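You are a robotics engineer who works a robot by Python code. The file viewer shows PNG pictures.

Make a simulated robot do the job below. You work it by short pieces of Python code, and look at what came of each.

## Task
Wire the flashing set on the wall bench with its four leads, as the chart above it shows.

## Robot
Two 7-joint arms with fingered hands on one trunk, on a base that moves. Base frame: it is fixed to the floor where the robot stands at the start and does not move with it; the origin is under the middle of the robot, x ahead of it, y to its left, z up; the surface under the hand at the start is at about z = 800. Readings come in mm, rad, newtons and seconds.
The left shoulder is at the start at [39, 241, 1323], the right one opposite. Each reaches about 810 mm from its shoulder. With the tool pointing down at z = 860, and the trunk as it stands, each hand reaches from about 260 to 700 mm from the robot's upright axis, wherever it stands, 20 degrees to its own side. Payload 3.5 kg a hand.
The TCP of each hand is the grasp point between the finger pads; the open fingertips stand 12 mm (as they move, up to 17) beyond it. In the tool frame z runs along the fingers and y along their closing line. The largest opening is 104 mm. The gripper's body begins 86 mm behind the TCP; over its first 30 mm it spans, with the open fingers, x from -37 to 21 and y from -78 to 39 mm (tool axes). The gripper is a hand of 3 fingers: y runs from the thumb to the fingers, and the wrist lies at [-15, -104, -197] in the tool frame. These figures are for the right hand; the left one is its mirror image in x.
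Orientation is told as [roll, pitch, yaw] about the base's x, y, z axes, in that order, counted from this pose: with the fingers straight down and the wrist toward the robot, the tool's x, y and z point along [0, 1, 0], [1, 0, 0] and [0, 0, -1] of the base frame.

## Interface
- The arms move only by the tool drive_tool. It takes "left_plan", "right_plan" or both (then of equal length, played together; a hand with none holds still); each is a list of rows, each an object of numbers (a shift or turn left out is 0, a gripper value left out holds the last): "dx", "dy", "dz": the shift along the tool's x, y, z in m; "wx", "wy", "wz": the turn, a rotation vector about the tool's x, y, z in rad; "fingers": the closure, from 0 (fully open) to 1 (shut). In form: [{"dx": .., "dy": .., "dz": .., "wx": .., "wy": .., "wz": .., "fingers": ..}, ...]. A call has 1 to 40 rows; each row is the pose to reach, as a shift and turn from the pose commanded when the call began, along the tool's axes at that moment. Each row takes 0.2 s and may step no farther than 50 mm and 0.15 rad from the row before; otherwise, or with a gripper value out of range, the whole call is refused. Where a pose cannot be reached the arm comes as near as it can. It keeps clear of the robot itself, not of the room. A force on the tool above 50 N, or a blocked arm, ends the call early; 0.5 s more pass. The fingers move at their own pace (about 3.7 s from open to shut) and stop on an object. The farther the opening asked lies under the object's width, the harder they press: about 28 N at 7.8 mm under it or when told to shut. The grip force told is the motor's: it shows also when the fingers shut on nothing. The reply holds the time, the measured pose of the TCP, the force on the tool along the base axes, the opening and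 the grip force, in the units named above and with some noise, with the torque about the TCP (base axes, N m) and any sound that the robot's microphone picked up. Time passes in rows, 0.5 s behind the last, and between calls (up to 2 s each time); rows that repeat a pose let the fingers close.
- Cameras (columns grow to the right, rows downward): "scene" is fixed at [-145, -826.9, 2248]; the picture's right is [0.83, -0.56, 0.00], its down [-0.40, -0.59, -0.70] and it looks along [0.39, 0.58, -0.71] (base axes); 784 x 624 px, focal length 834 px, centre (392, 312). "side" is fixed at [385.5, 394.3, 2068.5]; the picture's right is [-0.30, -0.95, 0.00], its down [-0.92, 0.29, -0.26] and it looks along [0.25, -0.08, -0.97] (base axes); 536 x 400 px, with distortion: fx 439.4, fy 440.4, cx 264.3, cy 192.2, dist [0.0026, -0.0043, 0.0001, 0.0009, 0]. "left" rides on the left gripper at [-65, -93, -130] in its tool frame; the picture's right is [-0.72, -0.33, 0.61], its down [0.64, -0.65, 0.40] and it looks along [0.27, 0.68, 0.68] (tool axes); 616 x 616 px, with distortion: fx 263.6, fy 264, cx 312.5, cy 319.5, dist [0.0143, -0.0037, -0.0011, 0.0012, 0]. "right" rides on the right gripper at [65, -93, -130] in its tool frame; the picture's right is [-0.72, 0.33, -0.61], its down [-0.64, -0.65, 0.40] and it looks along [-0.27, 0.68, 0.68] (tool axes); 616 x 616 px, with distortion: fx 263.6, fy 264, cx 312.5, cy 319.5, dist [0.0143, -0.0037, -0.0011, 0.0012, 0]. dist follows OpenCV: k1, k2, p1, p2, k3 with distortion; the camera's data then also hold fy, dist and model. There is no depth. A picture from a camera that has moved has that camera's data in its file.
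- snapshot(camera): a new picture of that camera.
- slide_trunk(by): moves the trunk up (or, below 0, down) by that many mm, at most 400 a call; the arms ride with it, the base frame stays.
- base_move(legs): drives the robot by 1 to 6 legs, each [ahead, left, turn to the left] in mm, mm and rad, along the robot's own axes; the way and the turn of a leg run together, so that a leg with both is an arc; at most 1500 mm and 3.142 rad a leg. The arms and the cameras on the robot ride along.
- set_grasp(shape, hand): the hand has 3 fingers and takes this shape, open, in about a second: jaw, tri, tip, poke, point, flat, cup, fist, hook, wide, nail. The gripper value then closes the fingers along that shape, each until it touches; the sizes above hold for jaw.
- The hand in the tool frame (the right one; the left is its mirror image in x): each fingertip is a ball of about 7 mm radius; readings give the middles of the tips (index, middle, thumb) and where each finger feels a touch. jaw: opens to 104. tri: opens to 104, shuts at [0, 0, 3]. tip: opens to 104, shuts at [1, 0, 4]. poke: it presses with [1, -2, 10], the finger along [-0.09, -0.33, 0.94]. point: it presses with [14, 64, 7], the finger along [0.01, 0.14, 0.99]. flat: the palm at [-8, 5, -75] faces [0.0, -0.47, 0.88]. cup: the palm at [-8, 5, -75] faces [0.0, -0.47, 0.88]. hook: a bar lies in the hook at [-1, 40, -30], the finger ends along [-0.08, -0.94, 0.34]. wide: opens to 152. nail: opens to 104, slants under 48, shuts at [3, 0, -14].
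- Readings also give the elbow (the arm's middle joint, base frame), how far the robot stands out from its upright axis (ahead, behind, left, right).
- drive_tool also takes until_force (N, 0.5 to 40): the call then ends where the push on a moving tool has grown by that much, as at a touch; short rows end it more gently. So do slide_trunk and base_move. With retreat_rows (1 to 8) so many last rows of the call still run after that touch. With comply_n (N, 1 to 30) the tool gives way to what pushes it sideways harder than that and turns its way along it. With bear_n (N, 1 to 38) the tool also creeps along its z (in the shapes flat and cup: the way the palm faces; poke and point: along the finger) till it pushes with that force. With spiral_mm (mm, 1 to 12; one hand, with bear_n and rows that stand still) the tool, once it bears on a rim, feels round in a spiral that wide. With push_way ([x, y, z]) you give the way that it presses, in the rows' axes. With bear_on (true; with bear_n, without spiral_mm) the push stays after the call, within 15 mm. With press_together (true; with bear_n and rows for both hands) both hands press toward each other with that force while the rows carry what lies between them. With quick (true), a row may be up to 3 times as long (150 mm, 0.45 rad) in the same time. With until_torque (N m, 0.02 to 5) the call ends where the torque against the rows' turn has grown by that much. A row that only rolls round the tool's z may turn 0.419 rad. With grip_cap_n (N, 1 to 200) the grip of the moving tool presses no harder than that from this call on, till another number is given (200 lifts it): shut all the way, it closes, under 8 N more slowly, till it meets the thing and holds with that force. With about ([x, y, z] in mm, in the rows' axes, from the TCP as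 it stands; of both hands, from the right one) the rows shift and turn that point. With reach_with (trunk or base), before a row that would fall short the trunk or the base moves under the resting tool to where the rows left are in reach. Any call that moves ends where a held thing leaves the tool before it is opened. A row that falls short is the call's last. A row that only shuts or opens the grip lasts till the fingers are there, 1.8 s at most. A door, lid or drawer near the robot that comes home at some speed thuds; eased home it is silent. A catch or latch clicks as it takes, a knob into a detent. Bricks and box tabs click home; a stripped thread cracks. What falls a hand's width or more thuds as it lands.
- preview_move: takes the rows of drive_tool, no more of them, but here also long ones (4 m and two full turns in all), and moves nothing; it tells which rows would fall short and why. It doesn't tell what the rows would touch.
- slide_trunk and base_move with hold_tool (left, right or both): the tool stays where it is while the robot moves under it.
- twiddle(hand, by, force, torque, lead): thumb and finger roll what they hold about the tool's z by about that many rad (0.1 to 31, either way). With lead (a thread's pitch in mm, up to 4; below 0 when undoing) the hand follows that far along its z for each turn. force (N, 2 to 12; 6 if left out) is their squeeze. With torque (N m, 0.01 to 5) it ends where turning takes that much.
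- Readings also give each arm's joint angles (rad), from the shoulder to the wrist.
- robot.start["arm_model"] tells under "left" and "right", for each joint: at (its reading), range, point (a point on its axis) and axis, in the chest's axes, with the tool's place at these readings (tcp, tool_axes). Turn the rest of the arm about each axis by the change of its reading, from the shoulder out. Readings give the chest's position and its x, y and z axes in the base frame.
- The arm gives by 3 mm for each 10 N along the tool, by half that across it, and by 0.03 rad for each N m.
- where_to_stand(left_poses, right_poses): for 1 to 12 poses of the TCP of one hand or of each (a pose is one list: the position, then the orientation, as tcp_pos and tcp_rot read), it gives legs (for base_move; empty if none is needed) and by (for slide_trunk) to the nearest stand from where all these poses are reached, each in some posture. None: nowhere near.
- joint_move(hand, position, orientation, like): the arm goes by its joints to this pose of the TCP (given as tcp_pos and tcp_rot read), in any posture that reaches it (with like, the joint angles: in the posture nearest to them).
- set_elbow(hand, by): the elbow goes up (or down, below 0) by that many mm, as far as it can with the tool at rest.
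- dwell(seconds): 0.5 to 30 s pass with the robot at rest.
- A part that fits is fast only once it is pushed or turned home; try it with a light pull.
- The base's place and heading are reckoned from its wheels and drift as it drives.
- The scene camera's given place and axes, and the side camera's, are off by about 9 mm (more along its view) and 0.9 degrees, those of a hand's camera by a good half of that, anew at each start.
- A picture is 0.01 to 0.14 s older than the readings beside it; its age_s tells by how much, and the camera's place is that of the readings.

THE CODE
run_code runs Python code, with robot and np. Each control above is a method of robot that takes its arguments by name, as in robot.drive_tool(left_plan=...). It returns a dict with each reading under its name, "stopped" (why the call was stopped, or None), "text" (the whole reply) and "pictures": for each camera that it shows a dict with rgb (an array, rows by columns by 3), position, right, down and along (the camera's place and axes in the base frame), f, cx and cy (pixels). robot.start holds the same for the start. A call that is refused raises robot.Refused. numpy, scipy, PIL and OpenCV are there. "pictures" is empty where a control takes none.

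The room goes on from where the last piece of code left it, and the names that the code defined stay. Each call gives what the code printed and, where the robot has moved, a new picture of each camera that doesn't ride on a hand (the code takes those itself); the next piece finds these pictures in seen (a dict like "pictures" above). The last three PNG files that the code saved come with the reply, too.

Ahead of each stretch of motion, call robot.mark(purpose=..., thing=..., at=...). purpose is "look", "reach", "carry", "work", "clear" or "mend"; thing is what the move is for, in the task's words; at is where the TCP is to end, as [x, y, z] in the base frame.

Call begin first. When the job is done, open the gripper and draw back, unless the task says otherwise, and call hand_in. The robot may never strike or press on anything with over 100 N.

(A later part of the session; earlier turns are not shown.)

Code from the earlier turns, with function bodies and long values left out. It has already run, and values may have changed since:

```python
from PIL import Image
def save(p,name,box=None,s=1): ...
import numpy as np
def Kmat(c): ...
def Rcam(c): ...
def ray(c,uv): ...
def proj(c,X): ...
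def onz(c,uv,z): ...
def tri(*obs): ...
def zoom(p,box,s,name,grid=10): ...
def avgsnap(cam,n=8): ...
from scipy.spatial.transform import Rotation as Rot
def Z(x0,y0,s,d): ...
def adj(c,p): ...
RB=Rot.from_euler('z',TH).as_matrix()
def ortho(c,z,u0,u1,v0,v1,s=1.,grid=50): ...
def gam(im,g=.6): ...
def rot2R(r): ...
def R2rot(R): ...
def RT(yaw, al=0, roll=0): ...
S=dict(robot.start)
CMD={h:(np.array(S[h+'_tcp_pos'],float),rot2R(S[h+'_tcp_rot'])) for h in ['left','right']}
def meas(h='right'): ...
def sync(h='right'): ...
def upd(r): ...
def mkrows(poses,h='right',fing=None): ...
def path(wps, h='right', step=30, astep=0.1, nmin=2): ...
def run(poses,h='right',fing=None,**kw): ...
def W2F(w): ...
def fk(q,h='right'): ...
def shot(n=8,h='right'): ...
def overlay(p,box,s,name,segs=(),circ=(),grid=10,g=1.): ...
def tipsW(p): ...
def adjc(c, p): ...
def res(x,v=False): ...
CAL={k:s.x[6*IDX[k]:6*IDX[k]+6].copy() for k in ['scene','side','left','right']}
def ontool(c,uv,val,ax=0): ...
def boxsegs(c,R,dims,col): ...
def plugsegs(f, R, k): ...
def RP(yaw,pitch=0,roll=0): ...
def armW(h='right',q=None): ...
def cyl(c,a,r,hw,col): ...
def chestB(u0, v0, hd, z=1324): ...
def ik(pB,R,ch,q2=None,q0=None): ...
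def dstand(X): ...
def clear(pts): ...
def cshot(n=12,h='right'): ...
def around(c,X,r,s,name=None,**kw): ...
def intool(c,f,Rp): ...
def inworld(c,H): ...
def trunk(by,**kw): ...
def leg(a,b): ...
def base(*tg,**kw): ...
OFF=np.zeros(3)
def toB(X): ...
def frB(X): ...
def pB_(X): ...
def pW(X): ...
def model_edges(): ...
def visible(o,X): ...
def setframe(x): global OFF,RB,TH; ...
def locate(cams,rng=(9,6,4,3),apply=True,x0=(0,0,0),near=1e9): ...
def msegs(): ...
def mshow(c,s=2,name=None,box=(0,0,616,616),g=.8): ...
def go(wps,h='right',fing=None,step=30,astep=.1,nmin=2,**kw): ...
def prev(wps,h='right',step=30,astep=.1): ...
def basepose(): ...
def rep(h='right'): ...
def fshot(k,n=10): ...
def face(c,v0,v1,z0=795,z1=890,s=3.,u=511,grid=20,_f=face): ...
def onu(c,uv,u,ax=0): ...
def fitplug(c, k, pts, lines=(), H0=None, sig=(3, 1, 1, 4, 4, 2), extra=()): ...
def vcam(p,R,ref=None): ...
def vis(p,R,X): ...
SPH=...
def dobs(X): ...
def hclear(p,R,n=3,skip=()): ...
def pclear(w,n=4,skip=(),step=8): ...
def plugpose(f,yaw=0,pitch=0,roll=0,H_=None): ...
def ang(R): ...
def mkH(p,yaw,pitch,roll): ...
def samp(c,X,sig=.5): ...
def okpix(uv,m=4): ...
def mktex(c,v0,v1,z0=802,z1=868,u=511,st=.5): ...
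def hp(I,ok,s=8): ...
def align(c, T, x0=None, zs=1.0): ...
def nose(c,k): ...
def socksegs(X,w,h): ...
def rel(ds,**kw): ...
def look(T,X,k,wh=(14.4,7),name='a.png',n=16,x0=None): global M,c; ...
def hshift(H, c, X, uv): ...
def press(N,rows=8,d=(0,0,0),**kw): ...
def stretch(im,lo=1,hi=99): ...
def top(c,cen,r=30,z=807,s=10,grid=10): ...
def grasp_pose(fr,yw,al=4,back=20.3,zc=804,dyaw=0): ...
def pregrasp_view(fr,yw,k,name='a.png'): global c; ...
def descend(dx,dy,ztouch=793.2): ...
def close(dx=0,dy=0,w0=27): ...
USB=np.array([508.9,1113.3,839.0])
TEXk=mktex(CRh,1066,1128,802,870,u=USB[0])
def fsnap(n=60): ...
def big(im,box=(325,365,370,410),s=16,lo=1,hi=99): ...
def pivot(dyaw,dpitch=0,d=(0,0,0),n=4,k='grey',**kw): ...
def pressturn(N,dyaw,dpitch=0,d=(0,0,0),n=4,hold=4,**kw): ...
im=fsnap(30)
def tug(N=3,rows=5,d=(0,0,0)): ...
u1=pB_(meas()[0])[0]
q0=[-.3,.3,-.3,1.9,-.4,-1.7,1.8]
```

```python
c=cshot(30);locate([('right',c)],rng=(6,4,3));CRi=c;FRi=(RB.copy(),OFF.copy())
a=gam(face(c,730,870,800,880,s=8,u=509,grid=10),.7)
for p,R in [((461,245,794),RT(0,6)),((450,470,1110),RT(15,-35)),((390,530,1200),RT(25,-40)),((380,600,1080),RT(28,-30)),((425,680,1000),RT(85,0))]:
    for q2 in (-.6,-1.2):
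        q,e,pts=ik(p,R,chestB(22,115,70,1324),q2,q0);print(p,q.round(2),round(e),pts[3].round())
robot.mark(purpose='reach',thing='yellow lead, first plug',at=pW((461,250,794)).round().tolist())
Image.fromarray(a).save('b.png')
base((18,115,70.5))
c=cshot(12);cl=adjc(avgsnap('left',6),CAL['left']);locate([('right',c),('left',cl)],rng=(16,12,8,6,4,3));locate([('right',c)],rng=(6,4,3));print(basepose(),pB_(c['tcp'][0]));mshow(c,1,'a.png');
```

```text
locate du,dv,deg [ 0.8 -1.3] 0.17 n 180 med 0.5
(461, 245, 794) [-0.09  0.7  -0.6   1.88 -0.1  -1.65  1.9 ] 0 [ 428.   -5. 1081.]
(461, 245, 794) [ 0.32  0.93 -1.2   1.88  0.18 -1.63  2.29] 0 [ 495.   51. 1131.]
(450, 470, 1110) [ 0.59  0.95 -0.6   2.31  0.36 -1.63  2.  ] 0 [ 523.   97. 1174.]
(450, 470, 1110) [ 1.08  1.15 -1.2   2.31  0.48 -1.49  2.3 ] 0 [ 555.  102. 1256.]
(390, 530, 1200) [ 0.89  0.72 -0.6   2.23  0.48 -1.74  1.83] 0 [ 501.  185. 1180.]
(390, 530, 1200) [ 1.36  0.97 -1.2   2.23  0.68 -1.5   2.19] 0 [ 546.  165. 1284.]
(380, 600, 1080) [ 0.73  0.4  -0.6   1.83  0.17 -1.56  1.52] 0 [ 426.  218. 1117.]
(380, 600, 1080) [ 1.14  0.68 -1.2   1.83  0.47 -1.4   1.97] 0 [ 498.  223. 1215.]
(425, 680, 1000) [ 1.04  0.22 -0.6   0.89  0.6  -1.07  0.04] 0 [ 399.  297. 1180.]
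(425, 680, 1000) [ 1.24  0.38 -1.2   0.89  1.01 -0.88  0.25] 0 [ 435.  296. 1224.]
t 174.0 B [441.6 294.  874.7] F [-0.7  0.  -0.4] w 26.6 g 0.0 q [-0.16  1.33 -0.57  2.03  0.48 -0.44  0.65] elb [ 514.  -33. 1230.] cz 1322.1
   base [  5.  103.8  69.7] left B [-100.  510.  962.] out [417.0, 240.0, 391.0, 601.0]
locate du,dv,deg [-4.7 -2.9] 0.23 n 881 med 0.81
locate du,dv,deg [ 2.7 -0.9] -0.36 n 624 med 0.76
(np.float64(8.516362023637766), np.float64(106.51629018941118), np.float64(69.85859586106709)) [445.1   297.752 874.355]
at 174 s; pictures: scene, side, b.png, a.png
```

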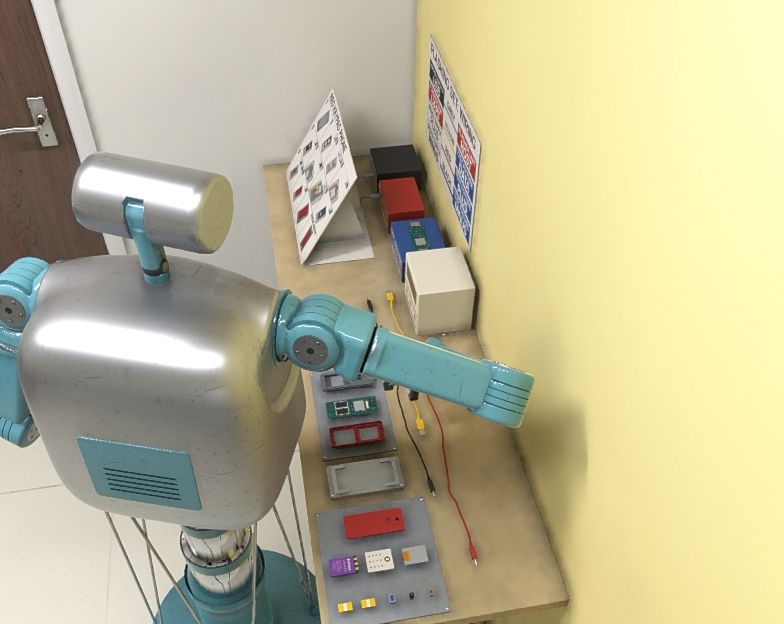

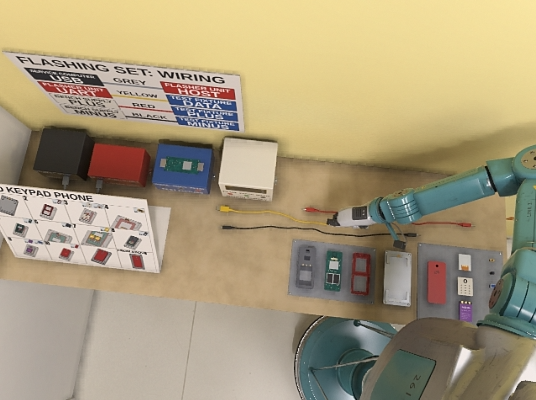

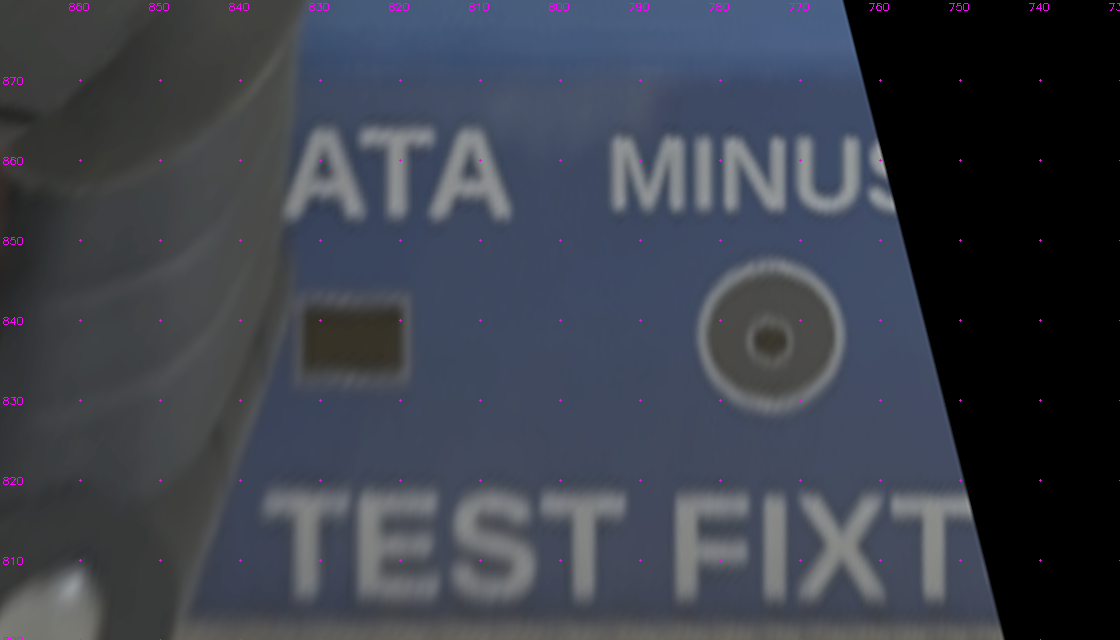

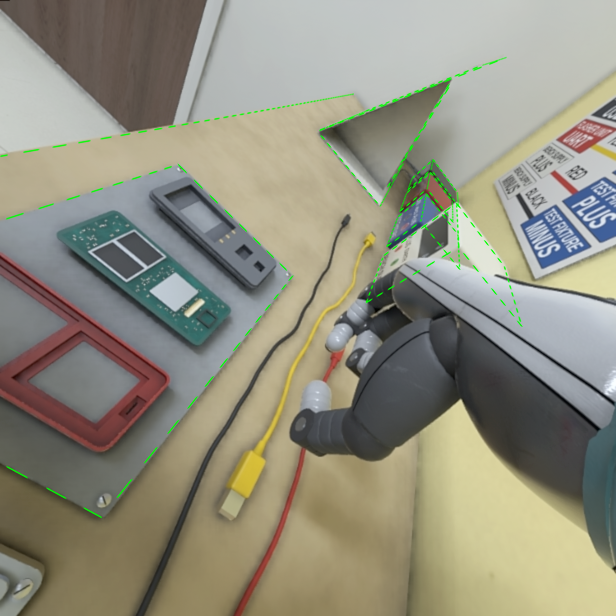

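```python
def withframe(FR,fn):
    global RB,OFF
    sv=RB,OFF;RB,OFF=FR
    try: return fn()
    finally: RB,OFF=sv
def rescale(c,X,k): o=pB_(c['position']);return o+k*(np.array(X,float)-o)
DATA=withframe(FRi,lambda:rescale(CRi,(509,825.8,837.7),.995));FMIN=withframe(FRi,lambda:rescale(CRi,(509,773.7,837.8),.995));TEXb=withframe(FRi,lambda:mktex(CRi,697,848,802,869,u=DATA[0]));print(DATA,FMIN)
print('thumb IP open',ontool(c,(301.5,424),10),ontool(c,(301.5,424),12),'closed',ontool(c,(307.5,410),11))
Image.fromarray(top(c,(463,245),r=45,z=810.7,s=9)).save('a.png');CRj=c
```

```text
[508.448 825.496 838.531] [508.448 773.656 838.63 ]
thumb IP open [ 10.    -44.343 -23.765] [ 12.    -45.985 -27.265] closed [ 11.    -38.114 -26.12 ]
at 174 s; pictures: a.png
```

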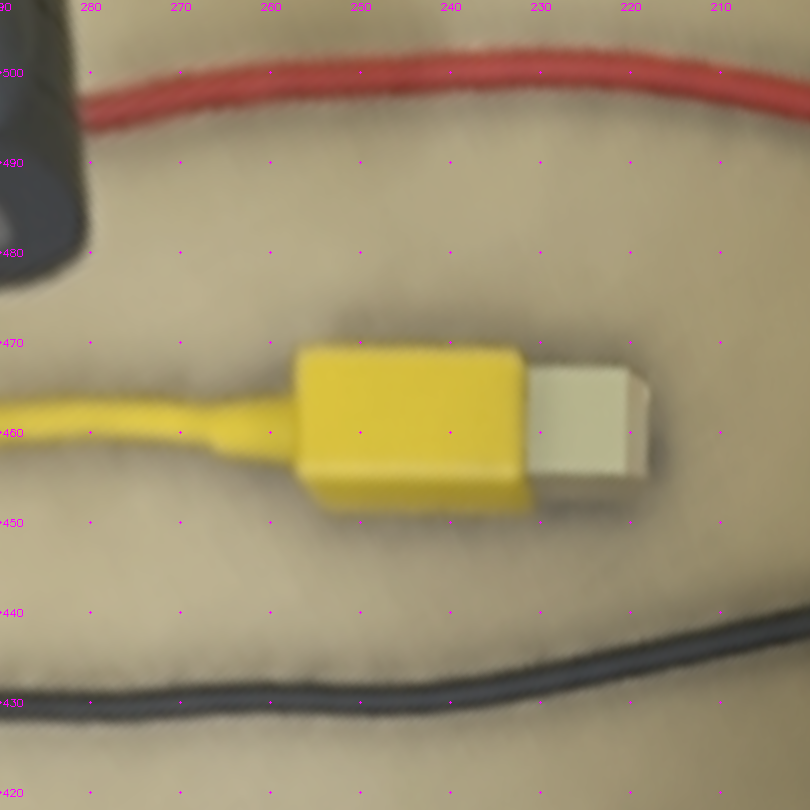

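```python
SPH['tIP']=((2,-42,-25),10)
fr=np.array([462,231.7]);yw=-90
t,Rg=grasp_pose(fr,yw,al=5,back=21.3);print(t)
w=[((455,265,850),RT(40,3)),(np.r_[t[:2],825],Rg),(np.r_[t[:2],809],Rg)]
if prev(w,step=12,astep=.09):
    go(w,step=12,astep=.09);pregrasp_view(fr,yw,'yellow')
```

```text
[462.3   249.053 793.303]
t 178.6 B [463.3 248.6 809.9] F [0.2 0.6 0.4] w 26.6 g 0.1 q [-0.23  0.47 -0.25  1.92 -0.28 -1.6   1.57] elb [ 354.  -26. 1052.] cz 1322.8
tcp [463.4 249.8 809.4] plug in tool [-17.727  -1.376   5.373]
at 179 s; pictures: scene, side, a.png
```

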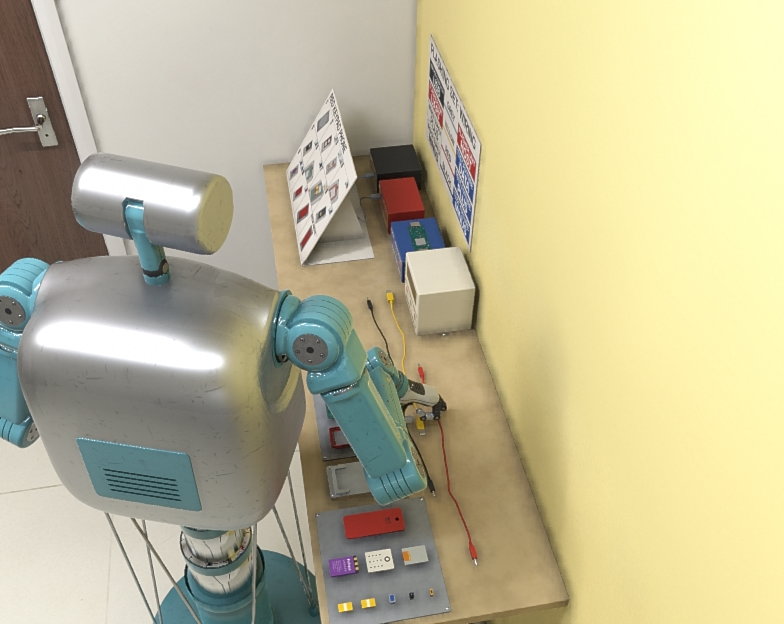

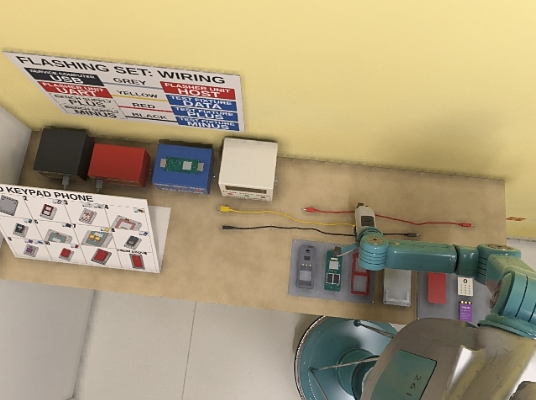

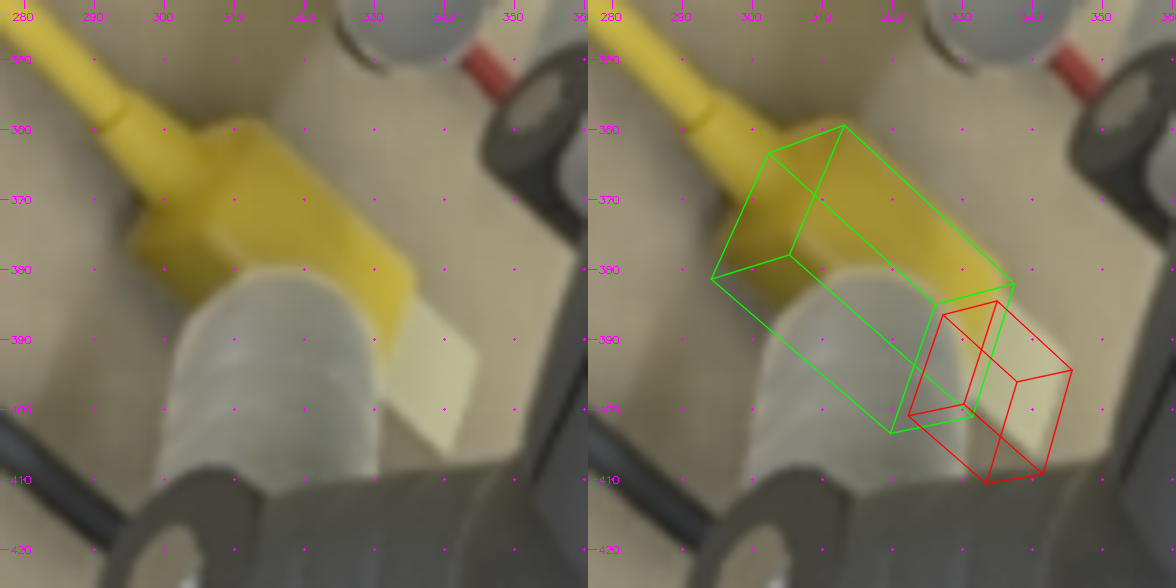

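```python
descend(.5,-.3);pregrasp_view(fr+[.7,1.2],yw,'yellow')
```

```text
t 180.5 B [463.2 249.4 794.4] F [0.7 0.4 2. ] w 26.6 g 0.0 q [-0.22  0.45 -0.26  1.86 -0.3  -1.55  1.59] elb [ 348.  -21. 1050.] cz 1322.8
   > right_touch: [[5.5, 17.1, -6.0], -, -]
   > stopped in row 7 (right hand): the force on the tool changed by as much as was asked; the commanded pose now lies on the row's line, as far along as the tool got
tcp [461.5 251.5 794.2] plug in tool [-19.496   1.191  -9.732]
at 180 s; pictures: scene, side, a.png
```

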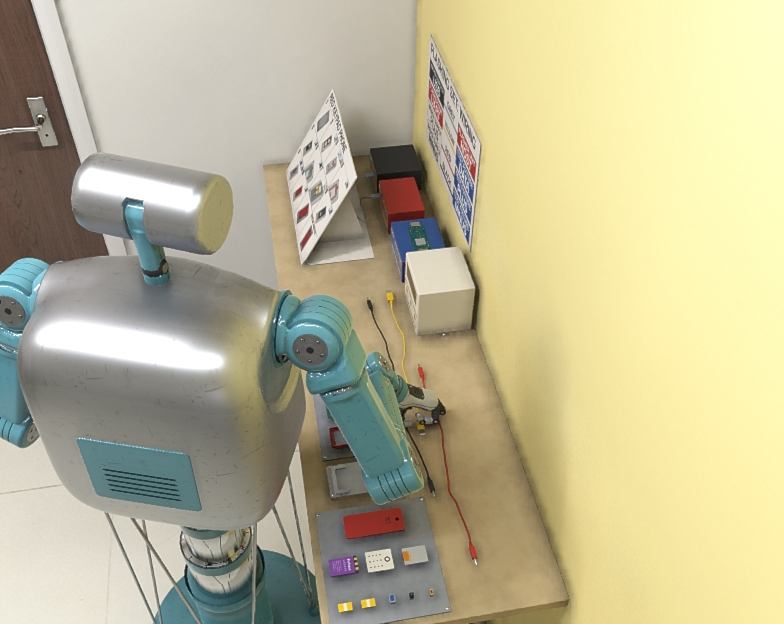

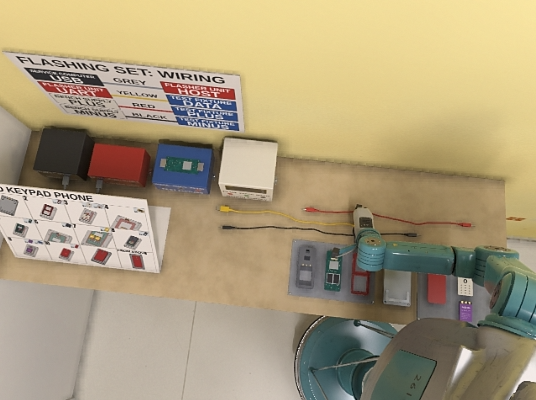

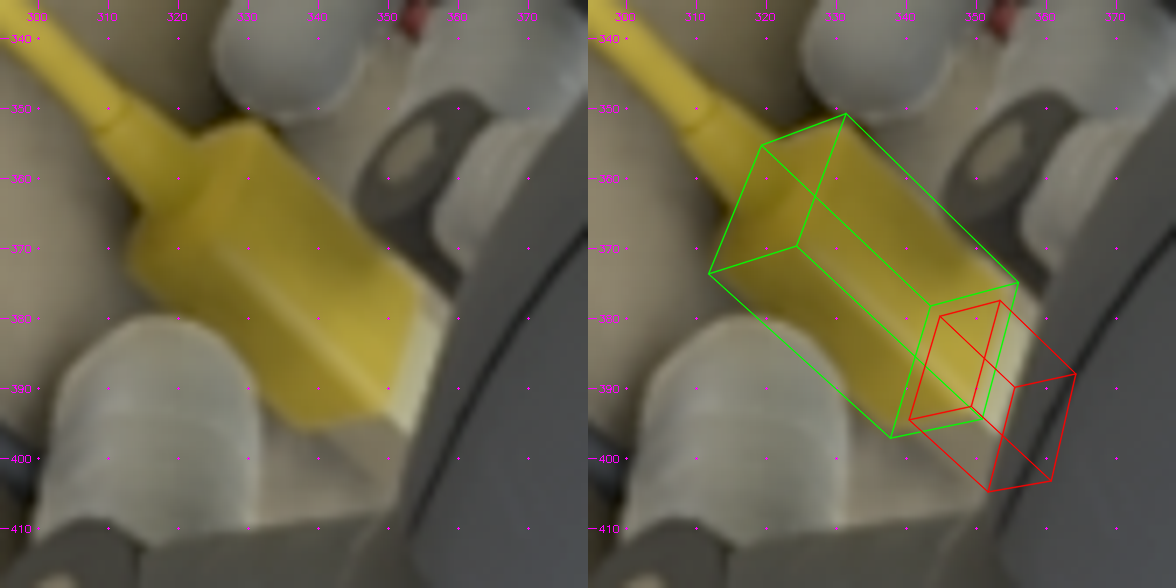

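```python
cY=c
close(-.6,.6);ca=cshot(8)
robot.mark(purpose='carry',thing='yellow lead, first plug, to the flasher unit UART',at=pW((476,914,828)).round().tolist())
pB=pB_(CMD['right'][0])
go([(pB+[0,1,12],Rg),(pB+[0,8,45],Rg)],step=8,grip_cap_n=14)
c=cshot(8);sync()
Image.fromarray(np.hstack([overlay(k,(295,335,370,410),7,None,g=.7) for k in (cY,ca,c)])).save('a.png')
```

```text
t 182.8 B [462.9 250.1 794.6] F [-0.4  0.1  4. ] w 8.8 g 4.7 q [-0.22  0.45 -0.26  1.86 -0.3  -1.55  1.59] elb [ 352.  -25. 1052.] cz 1322.8
   > meanF B [-0.7 -0.2  2.8]
   > right_touch: [[2.5, 5.7, -10.3], -, [1.9, -9.2, -11.9]]
t 184.7 B [464.2 256.8 838.7] F [-0.4  0.6  0.7] w 7.1 g 14.2 q [-0.2   0.47 -0.22  2.   -0.27 -1.7   1.51] elb [ 356.  -18. 1052.] cz 1322.8
   > right_touch: [[0.8, 6.2, -9.7], -, [1.6, -9.0, -9.7]]
at 185 s; pictures: scene, side, a.png
```

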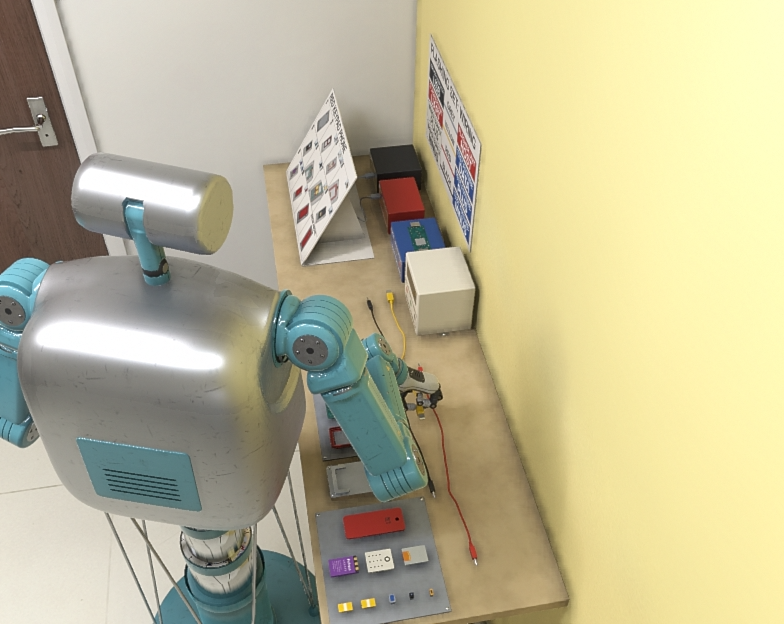

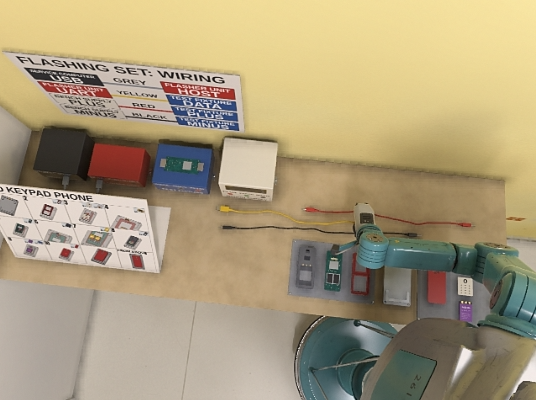

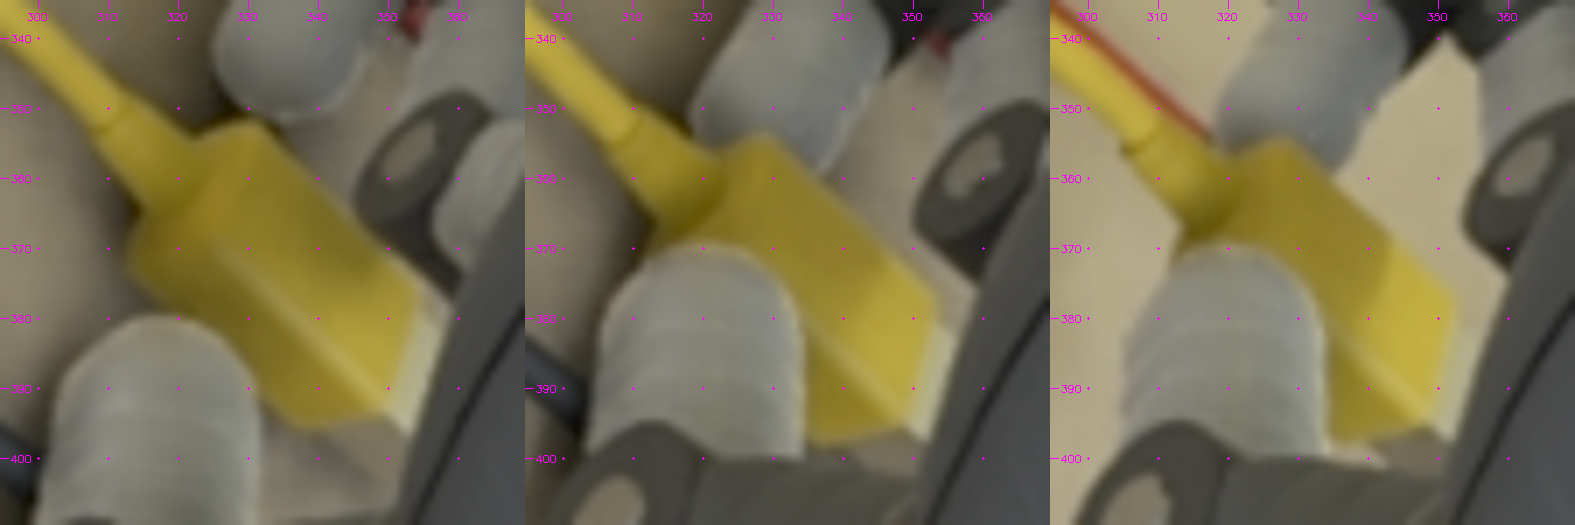

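```python
w=[((465,400,1020),RT(8,-18)),((470,555,1150),RT(20,-38)),((440,555,1200),RT(25,-40)),((392,535,1205),RT(25,-40))]
if prev(w,step=15):
    go(w,step=15)
    ims=[]
    for i in range(12):
        p=adjc(robot.snapshot(camera='left')['pictures']['left'],CAL['left'])
        p2=adjc(robot.snapshot(camera='right')['pictures']['right'],CAL['right'])
        if i%3==0: ims.append(np.vstack([around(p,pW((365,595,860)),45,4,grid=0),around(p2,pW((365,595,860)),45,4,grid=0)]))
    Image.fromarray(np.hstack(ims)).save('a.png')
```

```text
t 193.0 B [ 391.2  534.6 1205. ] F [-0.5 -0.8  0. ] w 7.1 g 13.9 q [ 0.7   0.29 -0.19  2.18  0.17 -1.87  1.32] elb [ 393.  224. 1108.] cz 1323.1
   > right_touch: [[1.0, 6.7, -8.7], -, [1.0, -8.9, -10.1]]
at 195 s; pictures: scene, side, a.png
```

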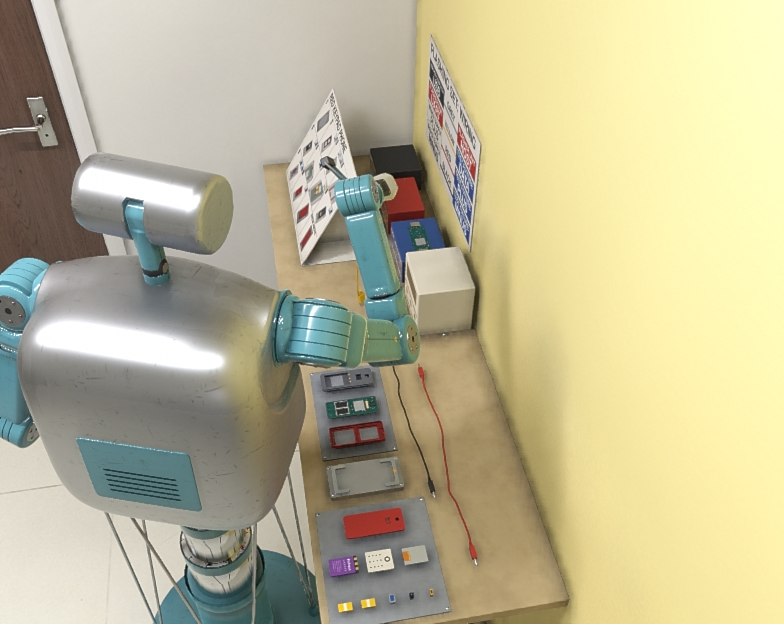

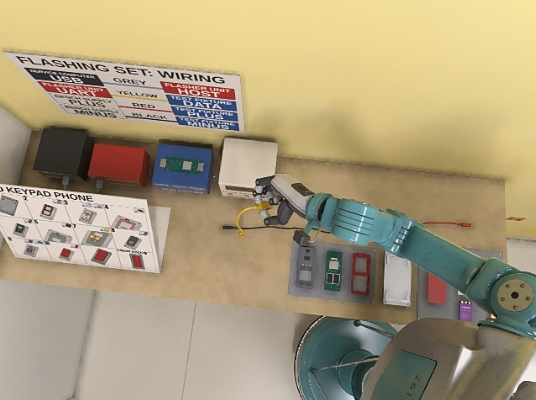

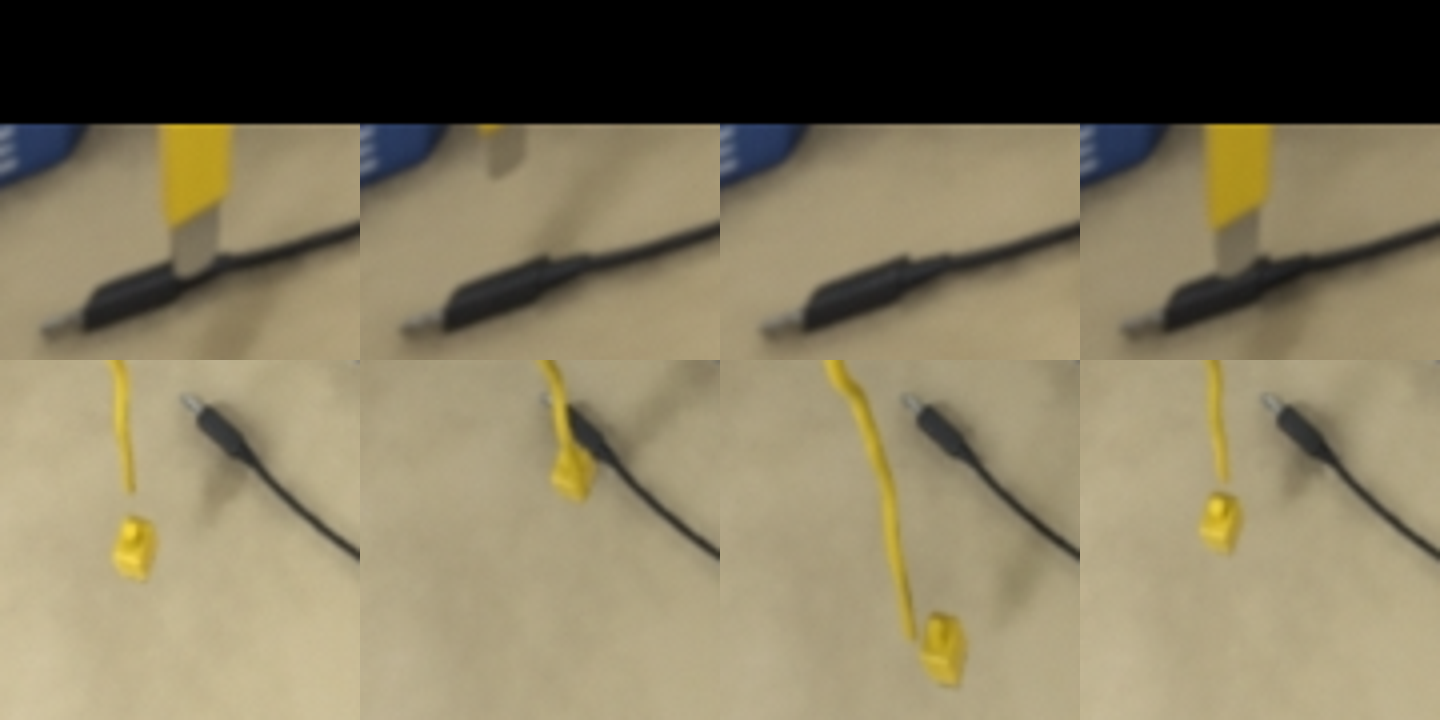

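```python
w=[((376,537,1168),RT(25,-40)),((362,590,1095),RT(26,-33)),((368,630,1035),RT(40,-20)),((420,665,990),RT(85,0))]
if prev(w,step=12,astep=.08):
    go(w,step=12,astep=.08)
    c=cshot(6);cl=adjc(avgsnap('left',6),CAL['left'])
    Image.fromarray(np.hstack([around(c,pW((365,610,805)),90,3,grid=0),around(cl,pW((365,630,805)),90,3,grid=0)])).save('a.png')
```

```text
t 203.2 B [417.3 663.  988.8] F [-0.7 -0.2 -0.5] w 7.1 g 13.6 q [ 1.    0.27 -0.61  0.95  0.62 -1.07  0.05] elb [ 391.  281. 1172.] cz 1323.2
   > right_touch: [[0.5, 6.1, -8.8], -, [1.1, -9.1, -10.1]]
at 203 s; pictures: scene, side, a.png
```

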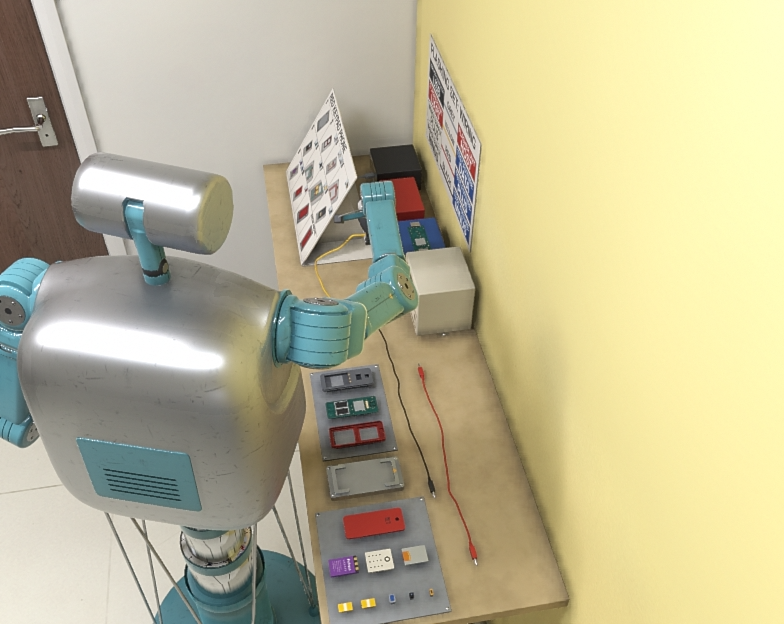

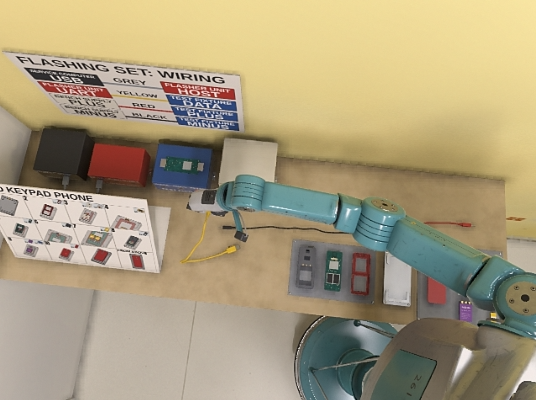

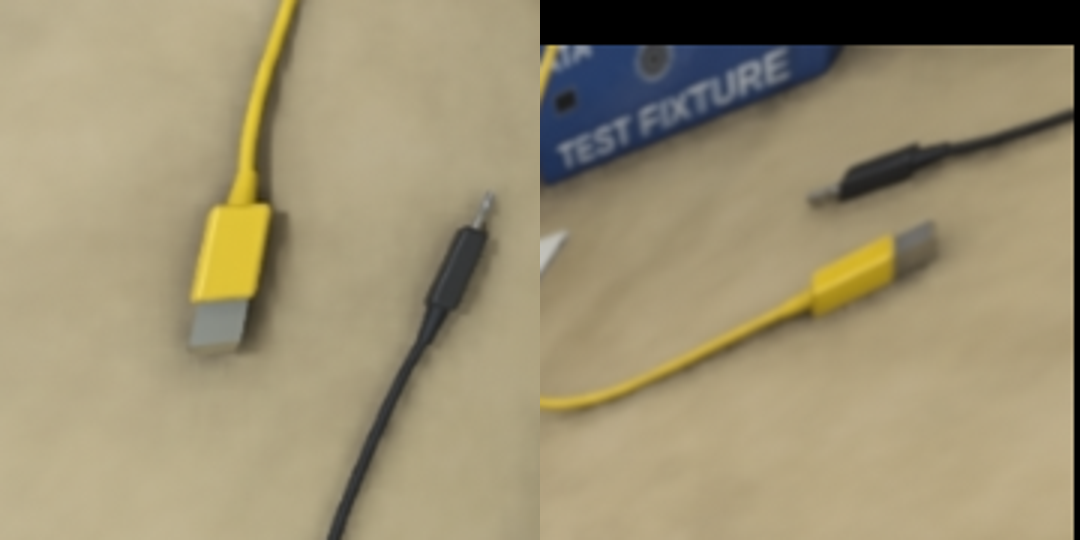

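```python
base((25,490,70),hold_tool='right')
c=cshot(10);locate([('right',c)],rng=(16,12,8,6,4,3));print(basepose(),pB_(c['tcp'][0]));mshow(c,1,'a.png')
for p,R in [((474,928,875),RT(100,0)),((474,935,865),RT(100,0)),((474,932,870),RT(102,0))]:
    print(p,[vis(p,R,(509,v,839)) for v in (805,826,907,921)],hclear(p,R))
```

```text
t 211.4 B [417.  662.5 989. ] F [ 0.4 -1.   0.2] w 7.1 g 14.0 q [-0.75  1.15  0.31  2.5   0.64 -0.94  0.58] elb [ 502.  294. 1223.] cz 1322.2
   > right_touch: [[0.8, 5.5, -8.6], -, [1.4, -8.8, -10.6]]
   base [ 26.  491.2  70.1] left B [-88. 892. 962.] out [416.0, 240.0, 392.0, 595.0]
locate du,dv,deg [0.1 1.8] 0.25 n 465 med 0.57
(np.float64(24.514224175063333), np.float64(491.44052595855925), np.float64(69.89314812458203)) [417.343 661.966 989.166]
(474, 928, 875) [None, 179, 12, -6] [(13, 'cam', 'stand'), (14, 'nose', 'boxr'), (30, 'tIP', 'boxr')]
(474, 935, 865) [None, None, 18, -2] [(10, 'nose', 'boxr'), (18, 'cam', 'stand'), (24, 'tIP', 'boxr')]
(474, 932, 870) [None, 195, 17, -2] [(11, 'nose', 'boxr'), (19, 'cam', 'stand'), (26, 'tIP', 'boxr')]
at 211 s; pictures: scene, side, a.png
```

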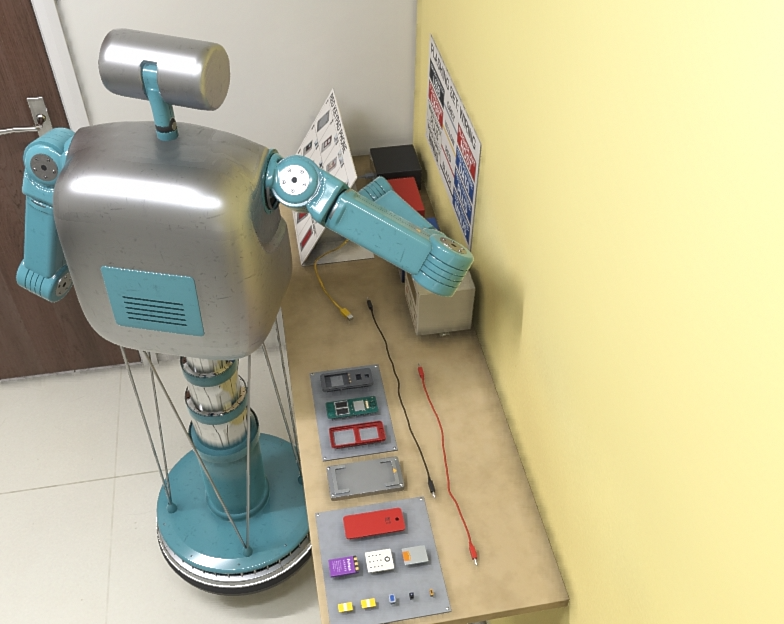

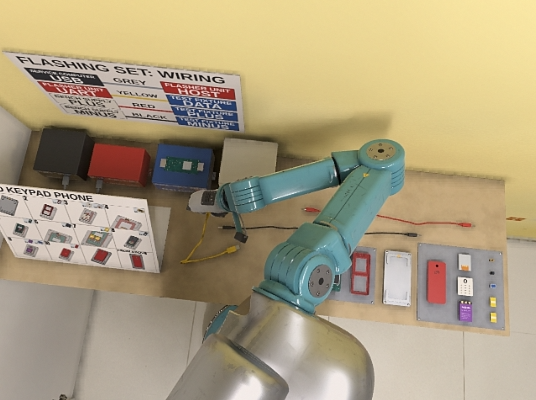

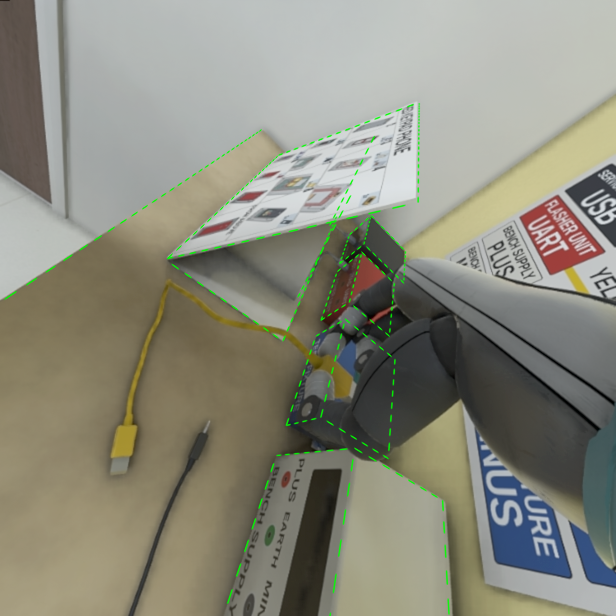

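```python
SPH['nose']=((-28.2,0,-9.5),2.5)
w=[((450,735,895),RT(92,0)),((468,820,866),RT(98,0)),((471,933,865),RT(101,0))];print(pclear(w))
if prev(w,step=14):
    go(w,step=14)
    c=cshot(24);locate([('right',c)],rng=(6,4,3),apply=False);print(pB_(c['tcp'][0]),clear(pB_(armW()[2])));CRk=c
    Image.fromarray(gam(face(c,800,940,800,880,s=8,u=508.7,grid=10),.6)).save('b.png')
    Image.fromarray(np.hstack([overlay(k,(295,335,370,410),7,None,g=.7) for k in (cY,c)])).save('a.png')
```

```text
[(7, ('nose', 'boxr')), (9, ('nose', 'boxb')), (17, ('cam', 'stand')), (26, ('iPIP', 'gus'))]
t 217.1 B [473.5 935.3 866.4] F [ 0.2 -0.8 -0.3] w 6.8 g 14.2 q [ 0.69  0.54 -0.66  1.08  1.02 -0.83 -0.42] elb [ 455.  565. 1123.] cz 1322.2
   > right_touch: [[1.5, 5.5, -9.4], -, [0.8, -9.0, -9.9]]
locate du,dv,deg [1.  0.2] 0.11 n 115 med 0.85
[472.99  934.825 865.228] (41, 195)
at 217 s; pictures: scene, side, b.png, a.png
```

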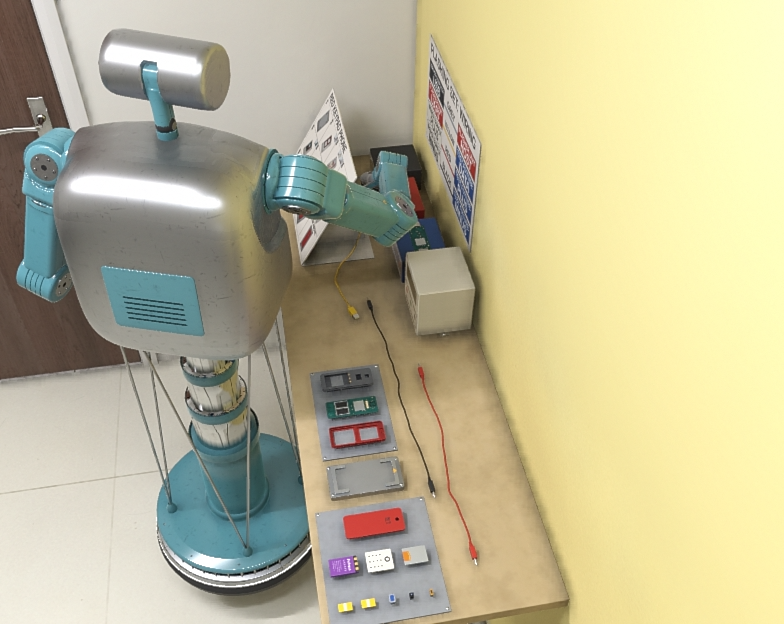

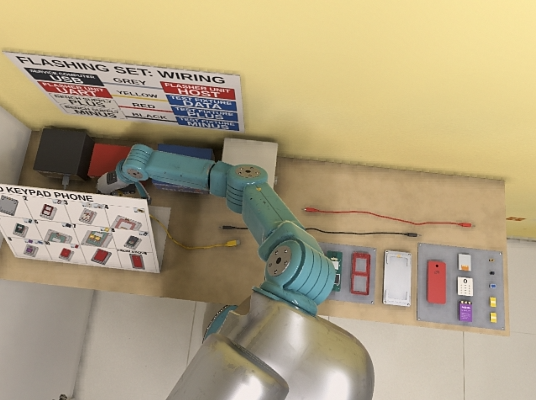

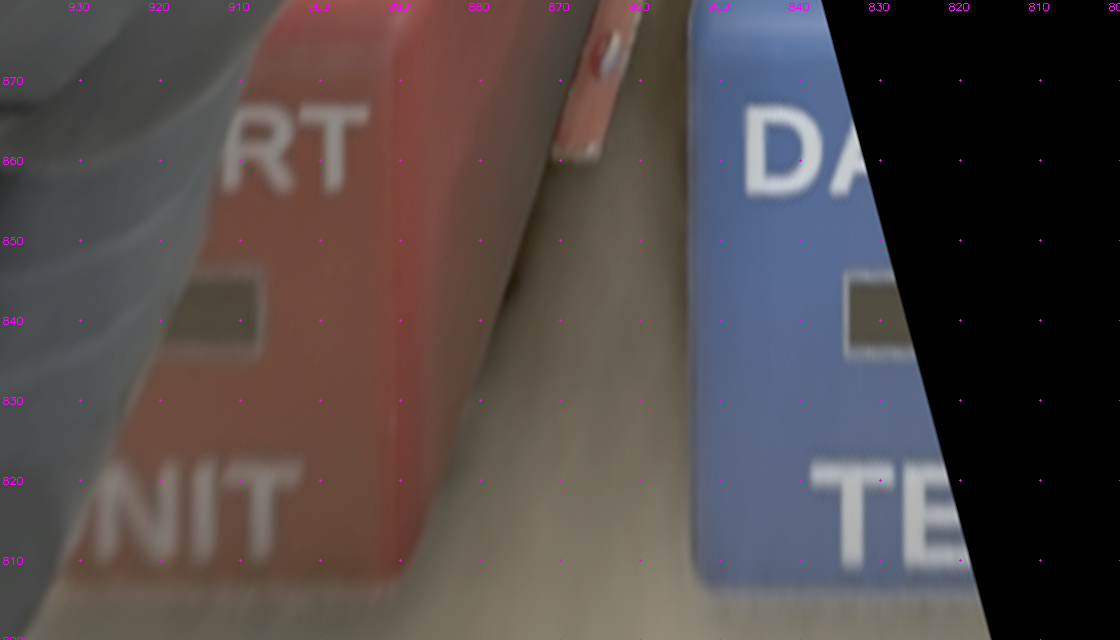

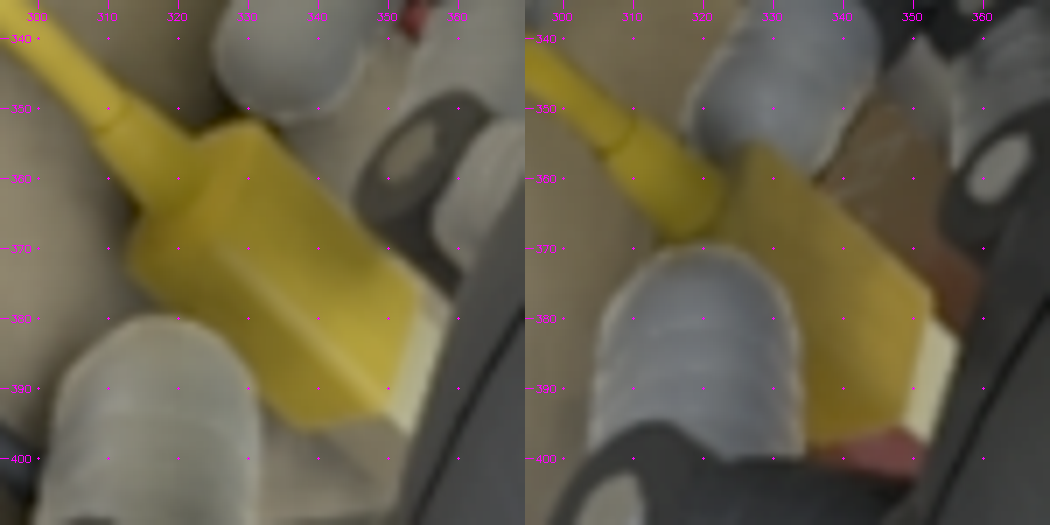

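```python
UART=rescale(CRk,(508.7,914.3,840.8),1.016);print(UART)
TEXu=mktex(CRk,815,935,803,869,u=UART[0]);v_=TEXu['X'][:,1].reshape(TEXu['ok'].shape);TEXu['ok']&=(v_<852)|(v_>893)
def refpts(cr,Hr,nom,uvs):
    o,R=inworld(cr,Hr);out=[]
    for X,uv in zip(nom,uvs):
        d=ray(cr,uv);Y=cr['position']+d*((o+R@np.array(X,float)-cr['position'])@d);out.append(R.T@(Y-o))
    return np.array(out)
YP=refpts(cY,mkH((-19.1,.9,-9.6),0,1,0),[(-34,0,0),(-24.5,7,5),(-.5,7,5),(-.5,-7,5),(-.5,-7,-5)],[(311,351.3),(331,351.5),(354.7,375.3),(349.5,393.5),(337.5,396)]);print(YP)
def fitH(c,PP,uvs,p0=(-18.5,-1,-10),pitch0=-1.5):
    return fitplug(c,None,[(X,uv) for X,uv in zip(PP,uvs) if uv is not None],H0=mkH(p0,0,pitch0,0),sig=(2,.7,1,4,3,1.5))
H=fitH(c,YP,[(307.7,354.7),(328,354.7),(353.3,376.7),(348.5,395.5),(336.5,398.5)]);print(S['right_fingertips'])
p,R=plugpose(UART-[15.7,0,0]);w=[(p,R)];print(p,ang(R),pclear(w))
go(w,step=7,astep=.025,grip_cap_n=22)
d=look(TEXu,UART,'yellow',(14,10),n=20)
```

```text
[510.102 915.666 838.335]
[[-34.729   0.642   0.125]
 [-24.52    7.33    5.303]
 [ -0.262   7.052   5.272]
 [ -0.374  -6.984   5.131]
 [ -0.395  -6.996  -4.907]]
fit [-0.1  0.   0.3  1.7  0.6 -0.1] cost 1.1 [-18.634  -0.988  -9.678]
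[[3.5, 10.7, -11.9], [-9.6, -2.7, -57.3], [3.9, -15.9, -14.3]]
[476.362 917.224 827.658] [88.3 -0.1 -3.1] [(3, ('nose', 'boxr')), (15, ('mPIP', 'boxr')), (17, ('cam', 'stand')), (18, ('knuck', 'boxr'))]
t 220.2 B [477.2 919.5 829.1] F [0.2 0.2 0.3] w 6.9 g 22.5 q [ 0.58  0.52 -0.64  1.14  0.69 -0.74 -0.06] elb [ 440.  546. 1095.] cz 1322.2
   > right_touch: [[-0.1, 5.2, -8.3], -, [0.9, -9.6, -9.0]]
align [-0.52  0.81  0.38 -0.03  0.1   0.06] ncc 0.972 area 1594.5
socket [509.6 916.5 838.7] nose [507.4 917.8 839.2] [ 0.2  0.1 -0.2] diff [ 2.16 -1.32 -0.52] arm (25, 208)
at 220 s; pictures: scene, side, a.png
```

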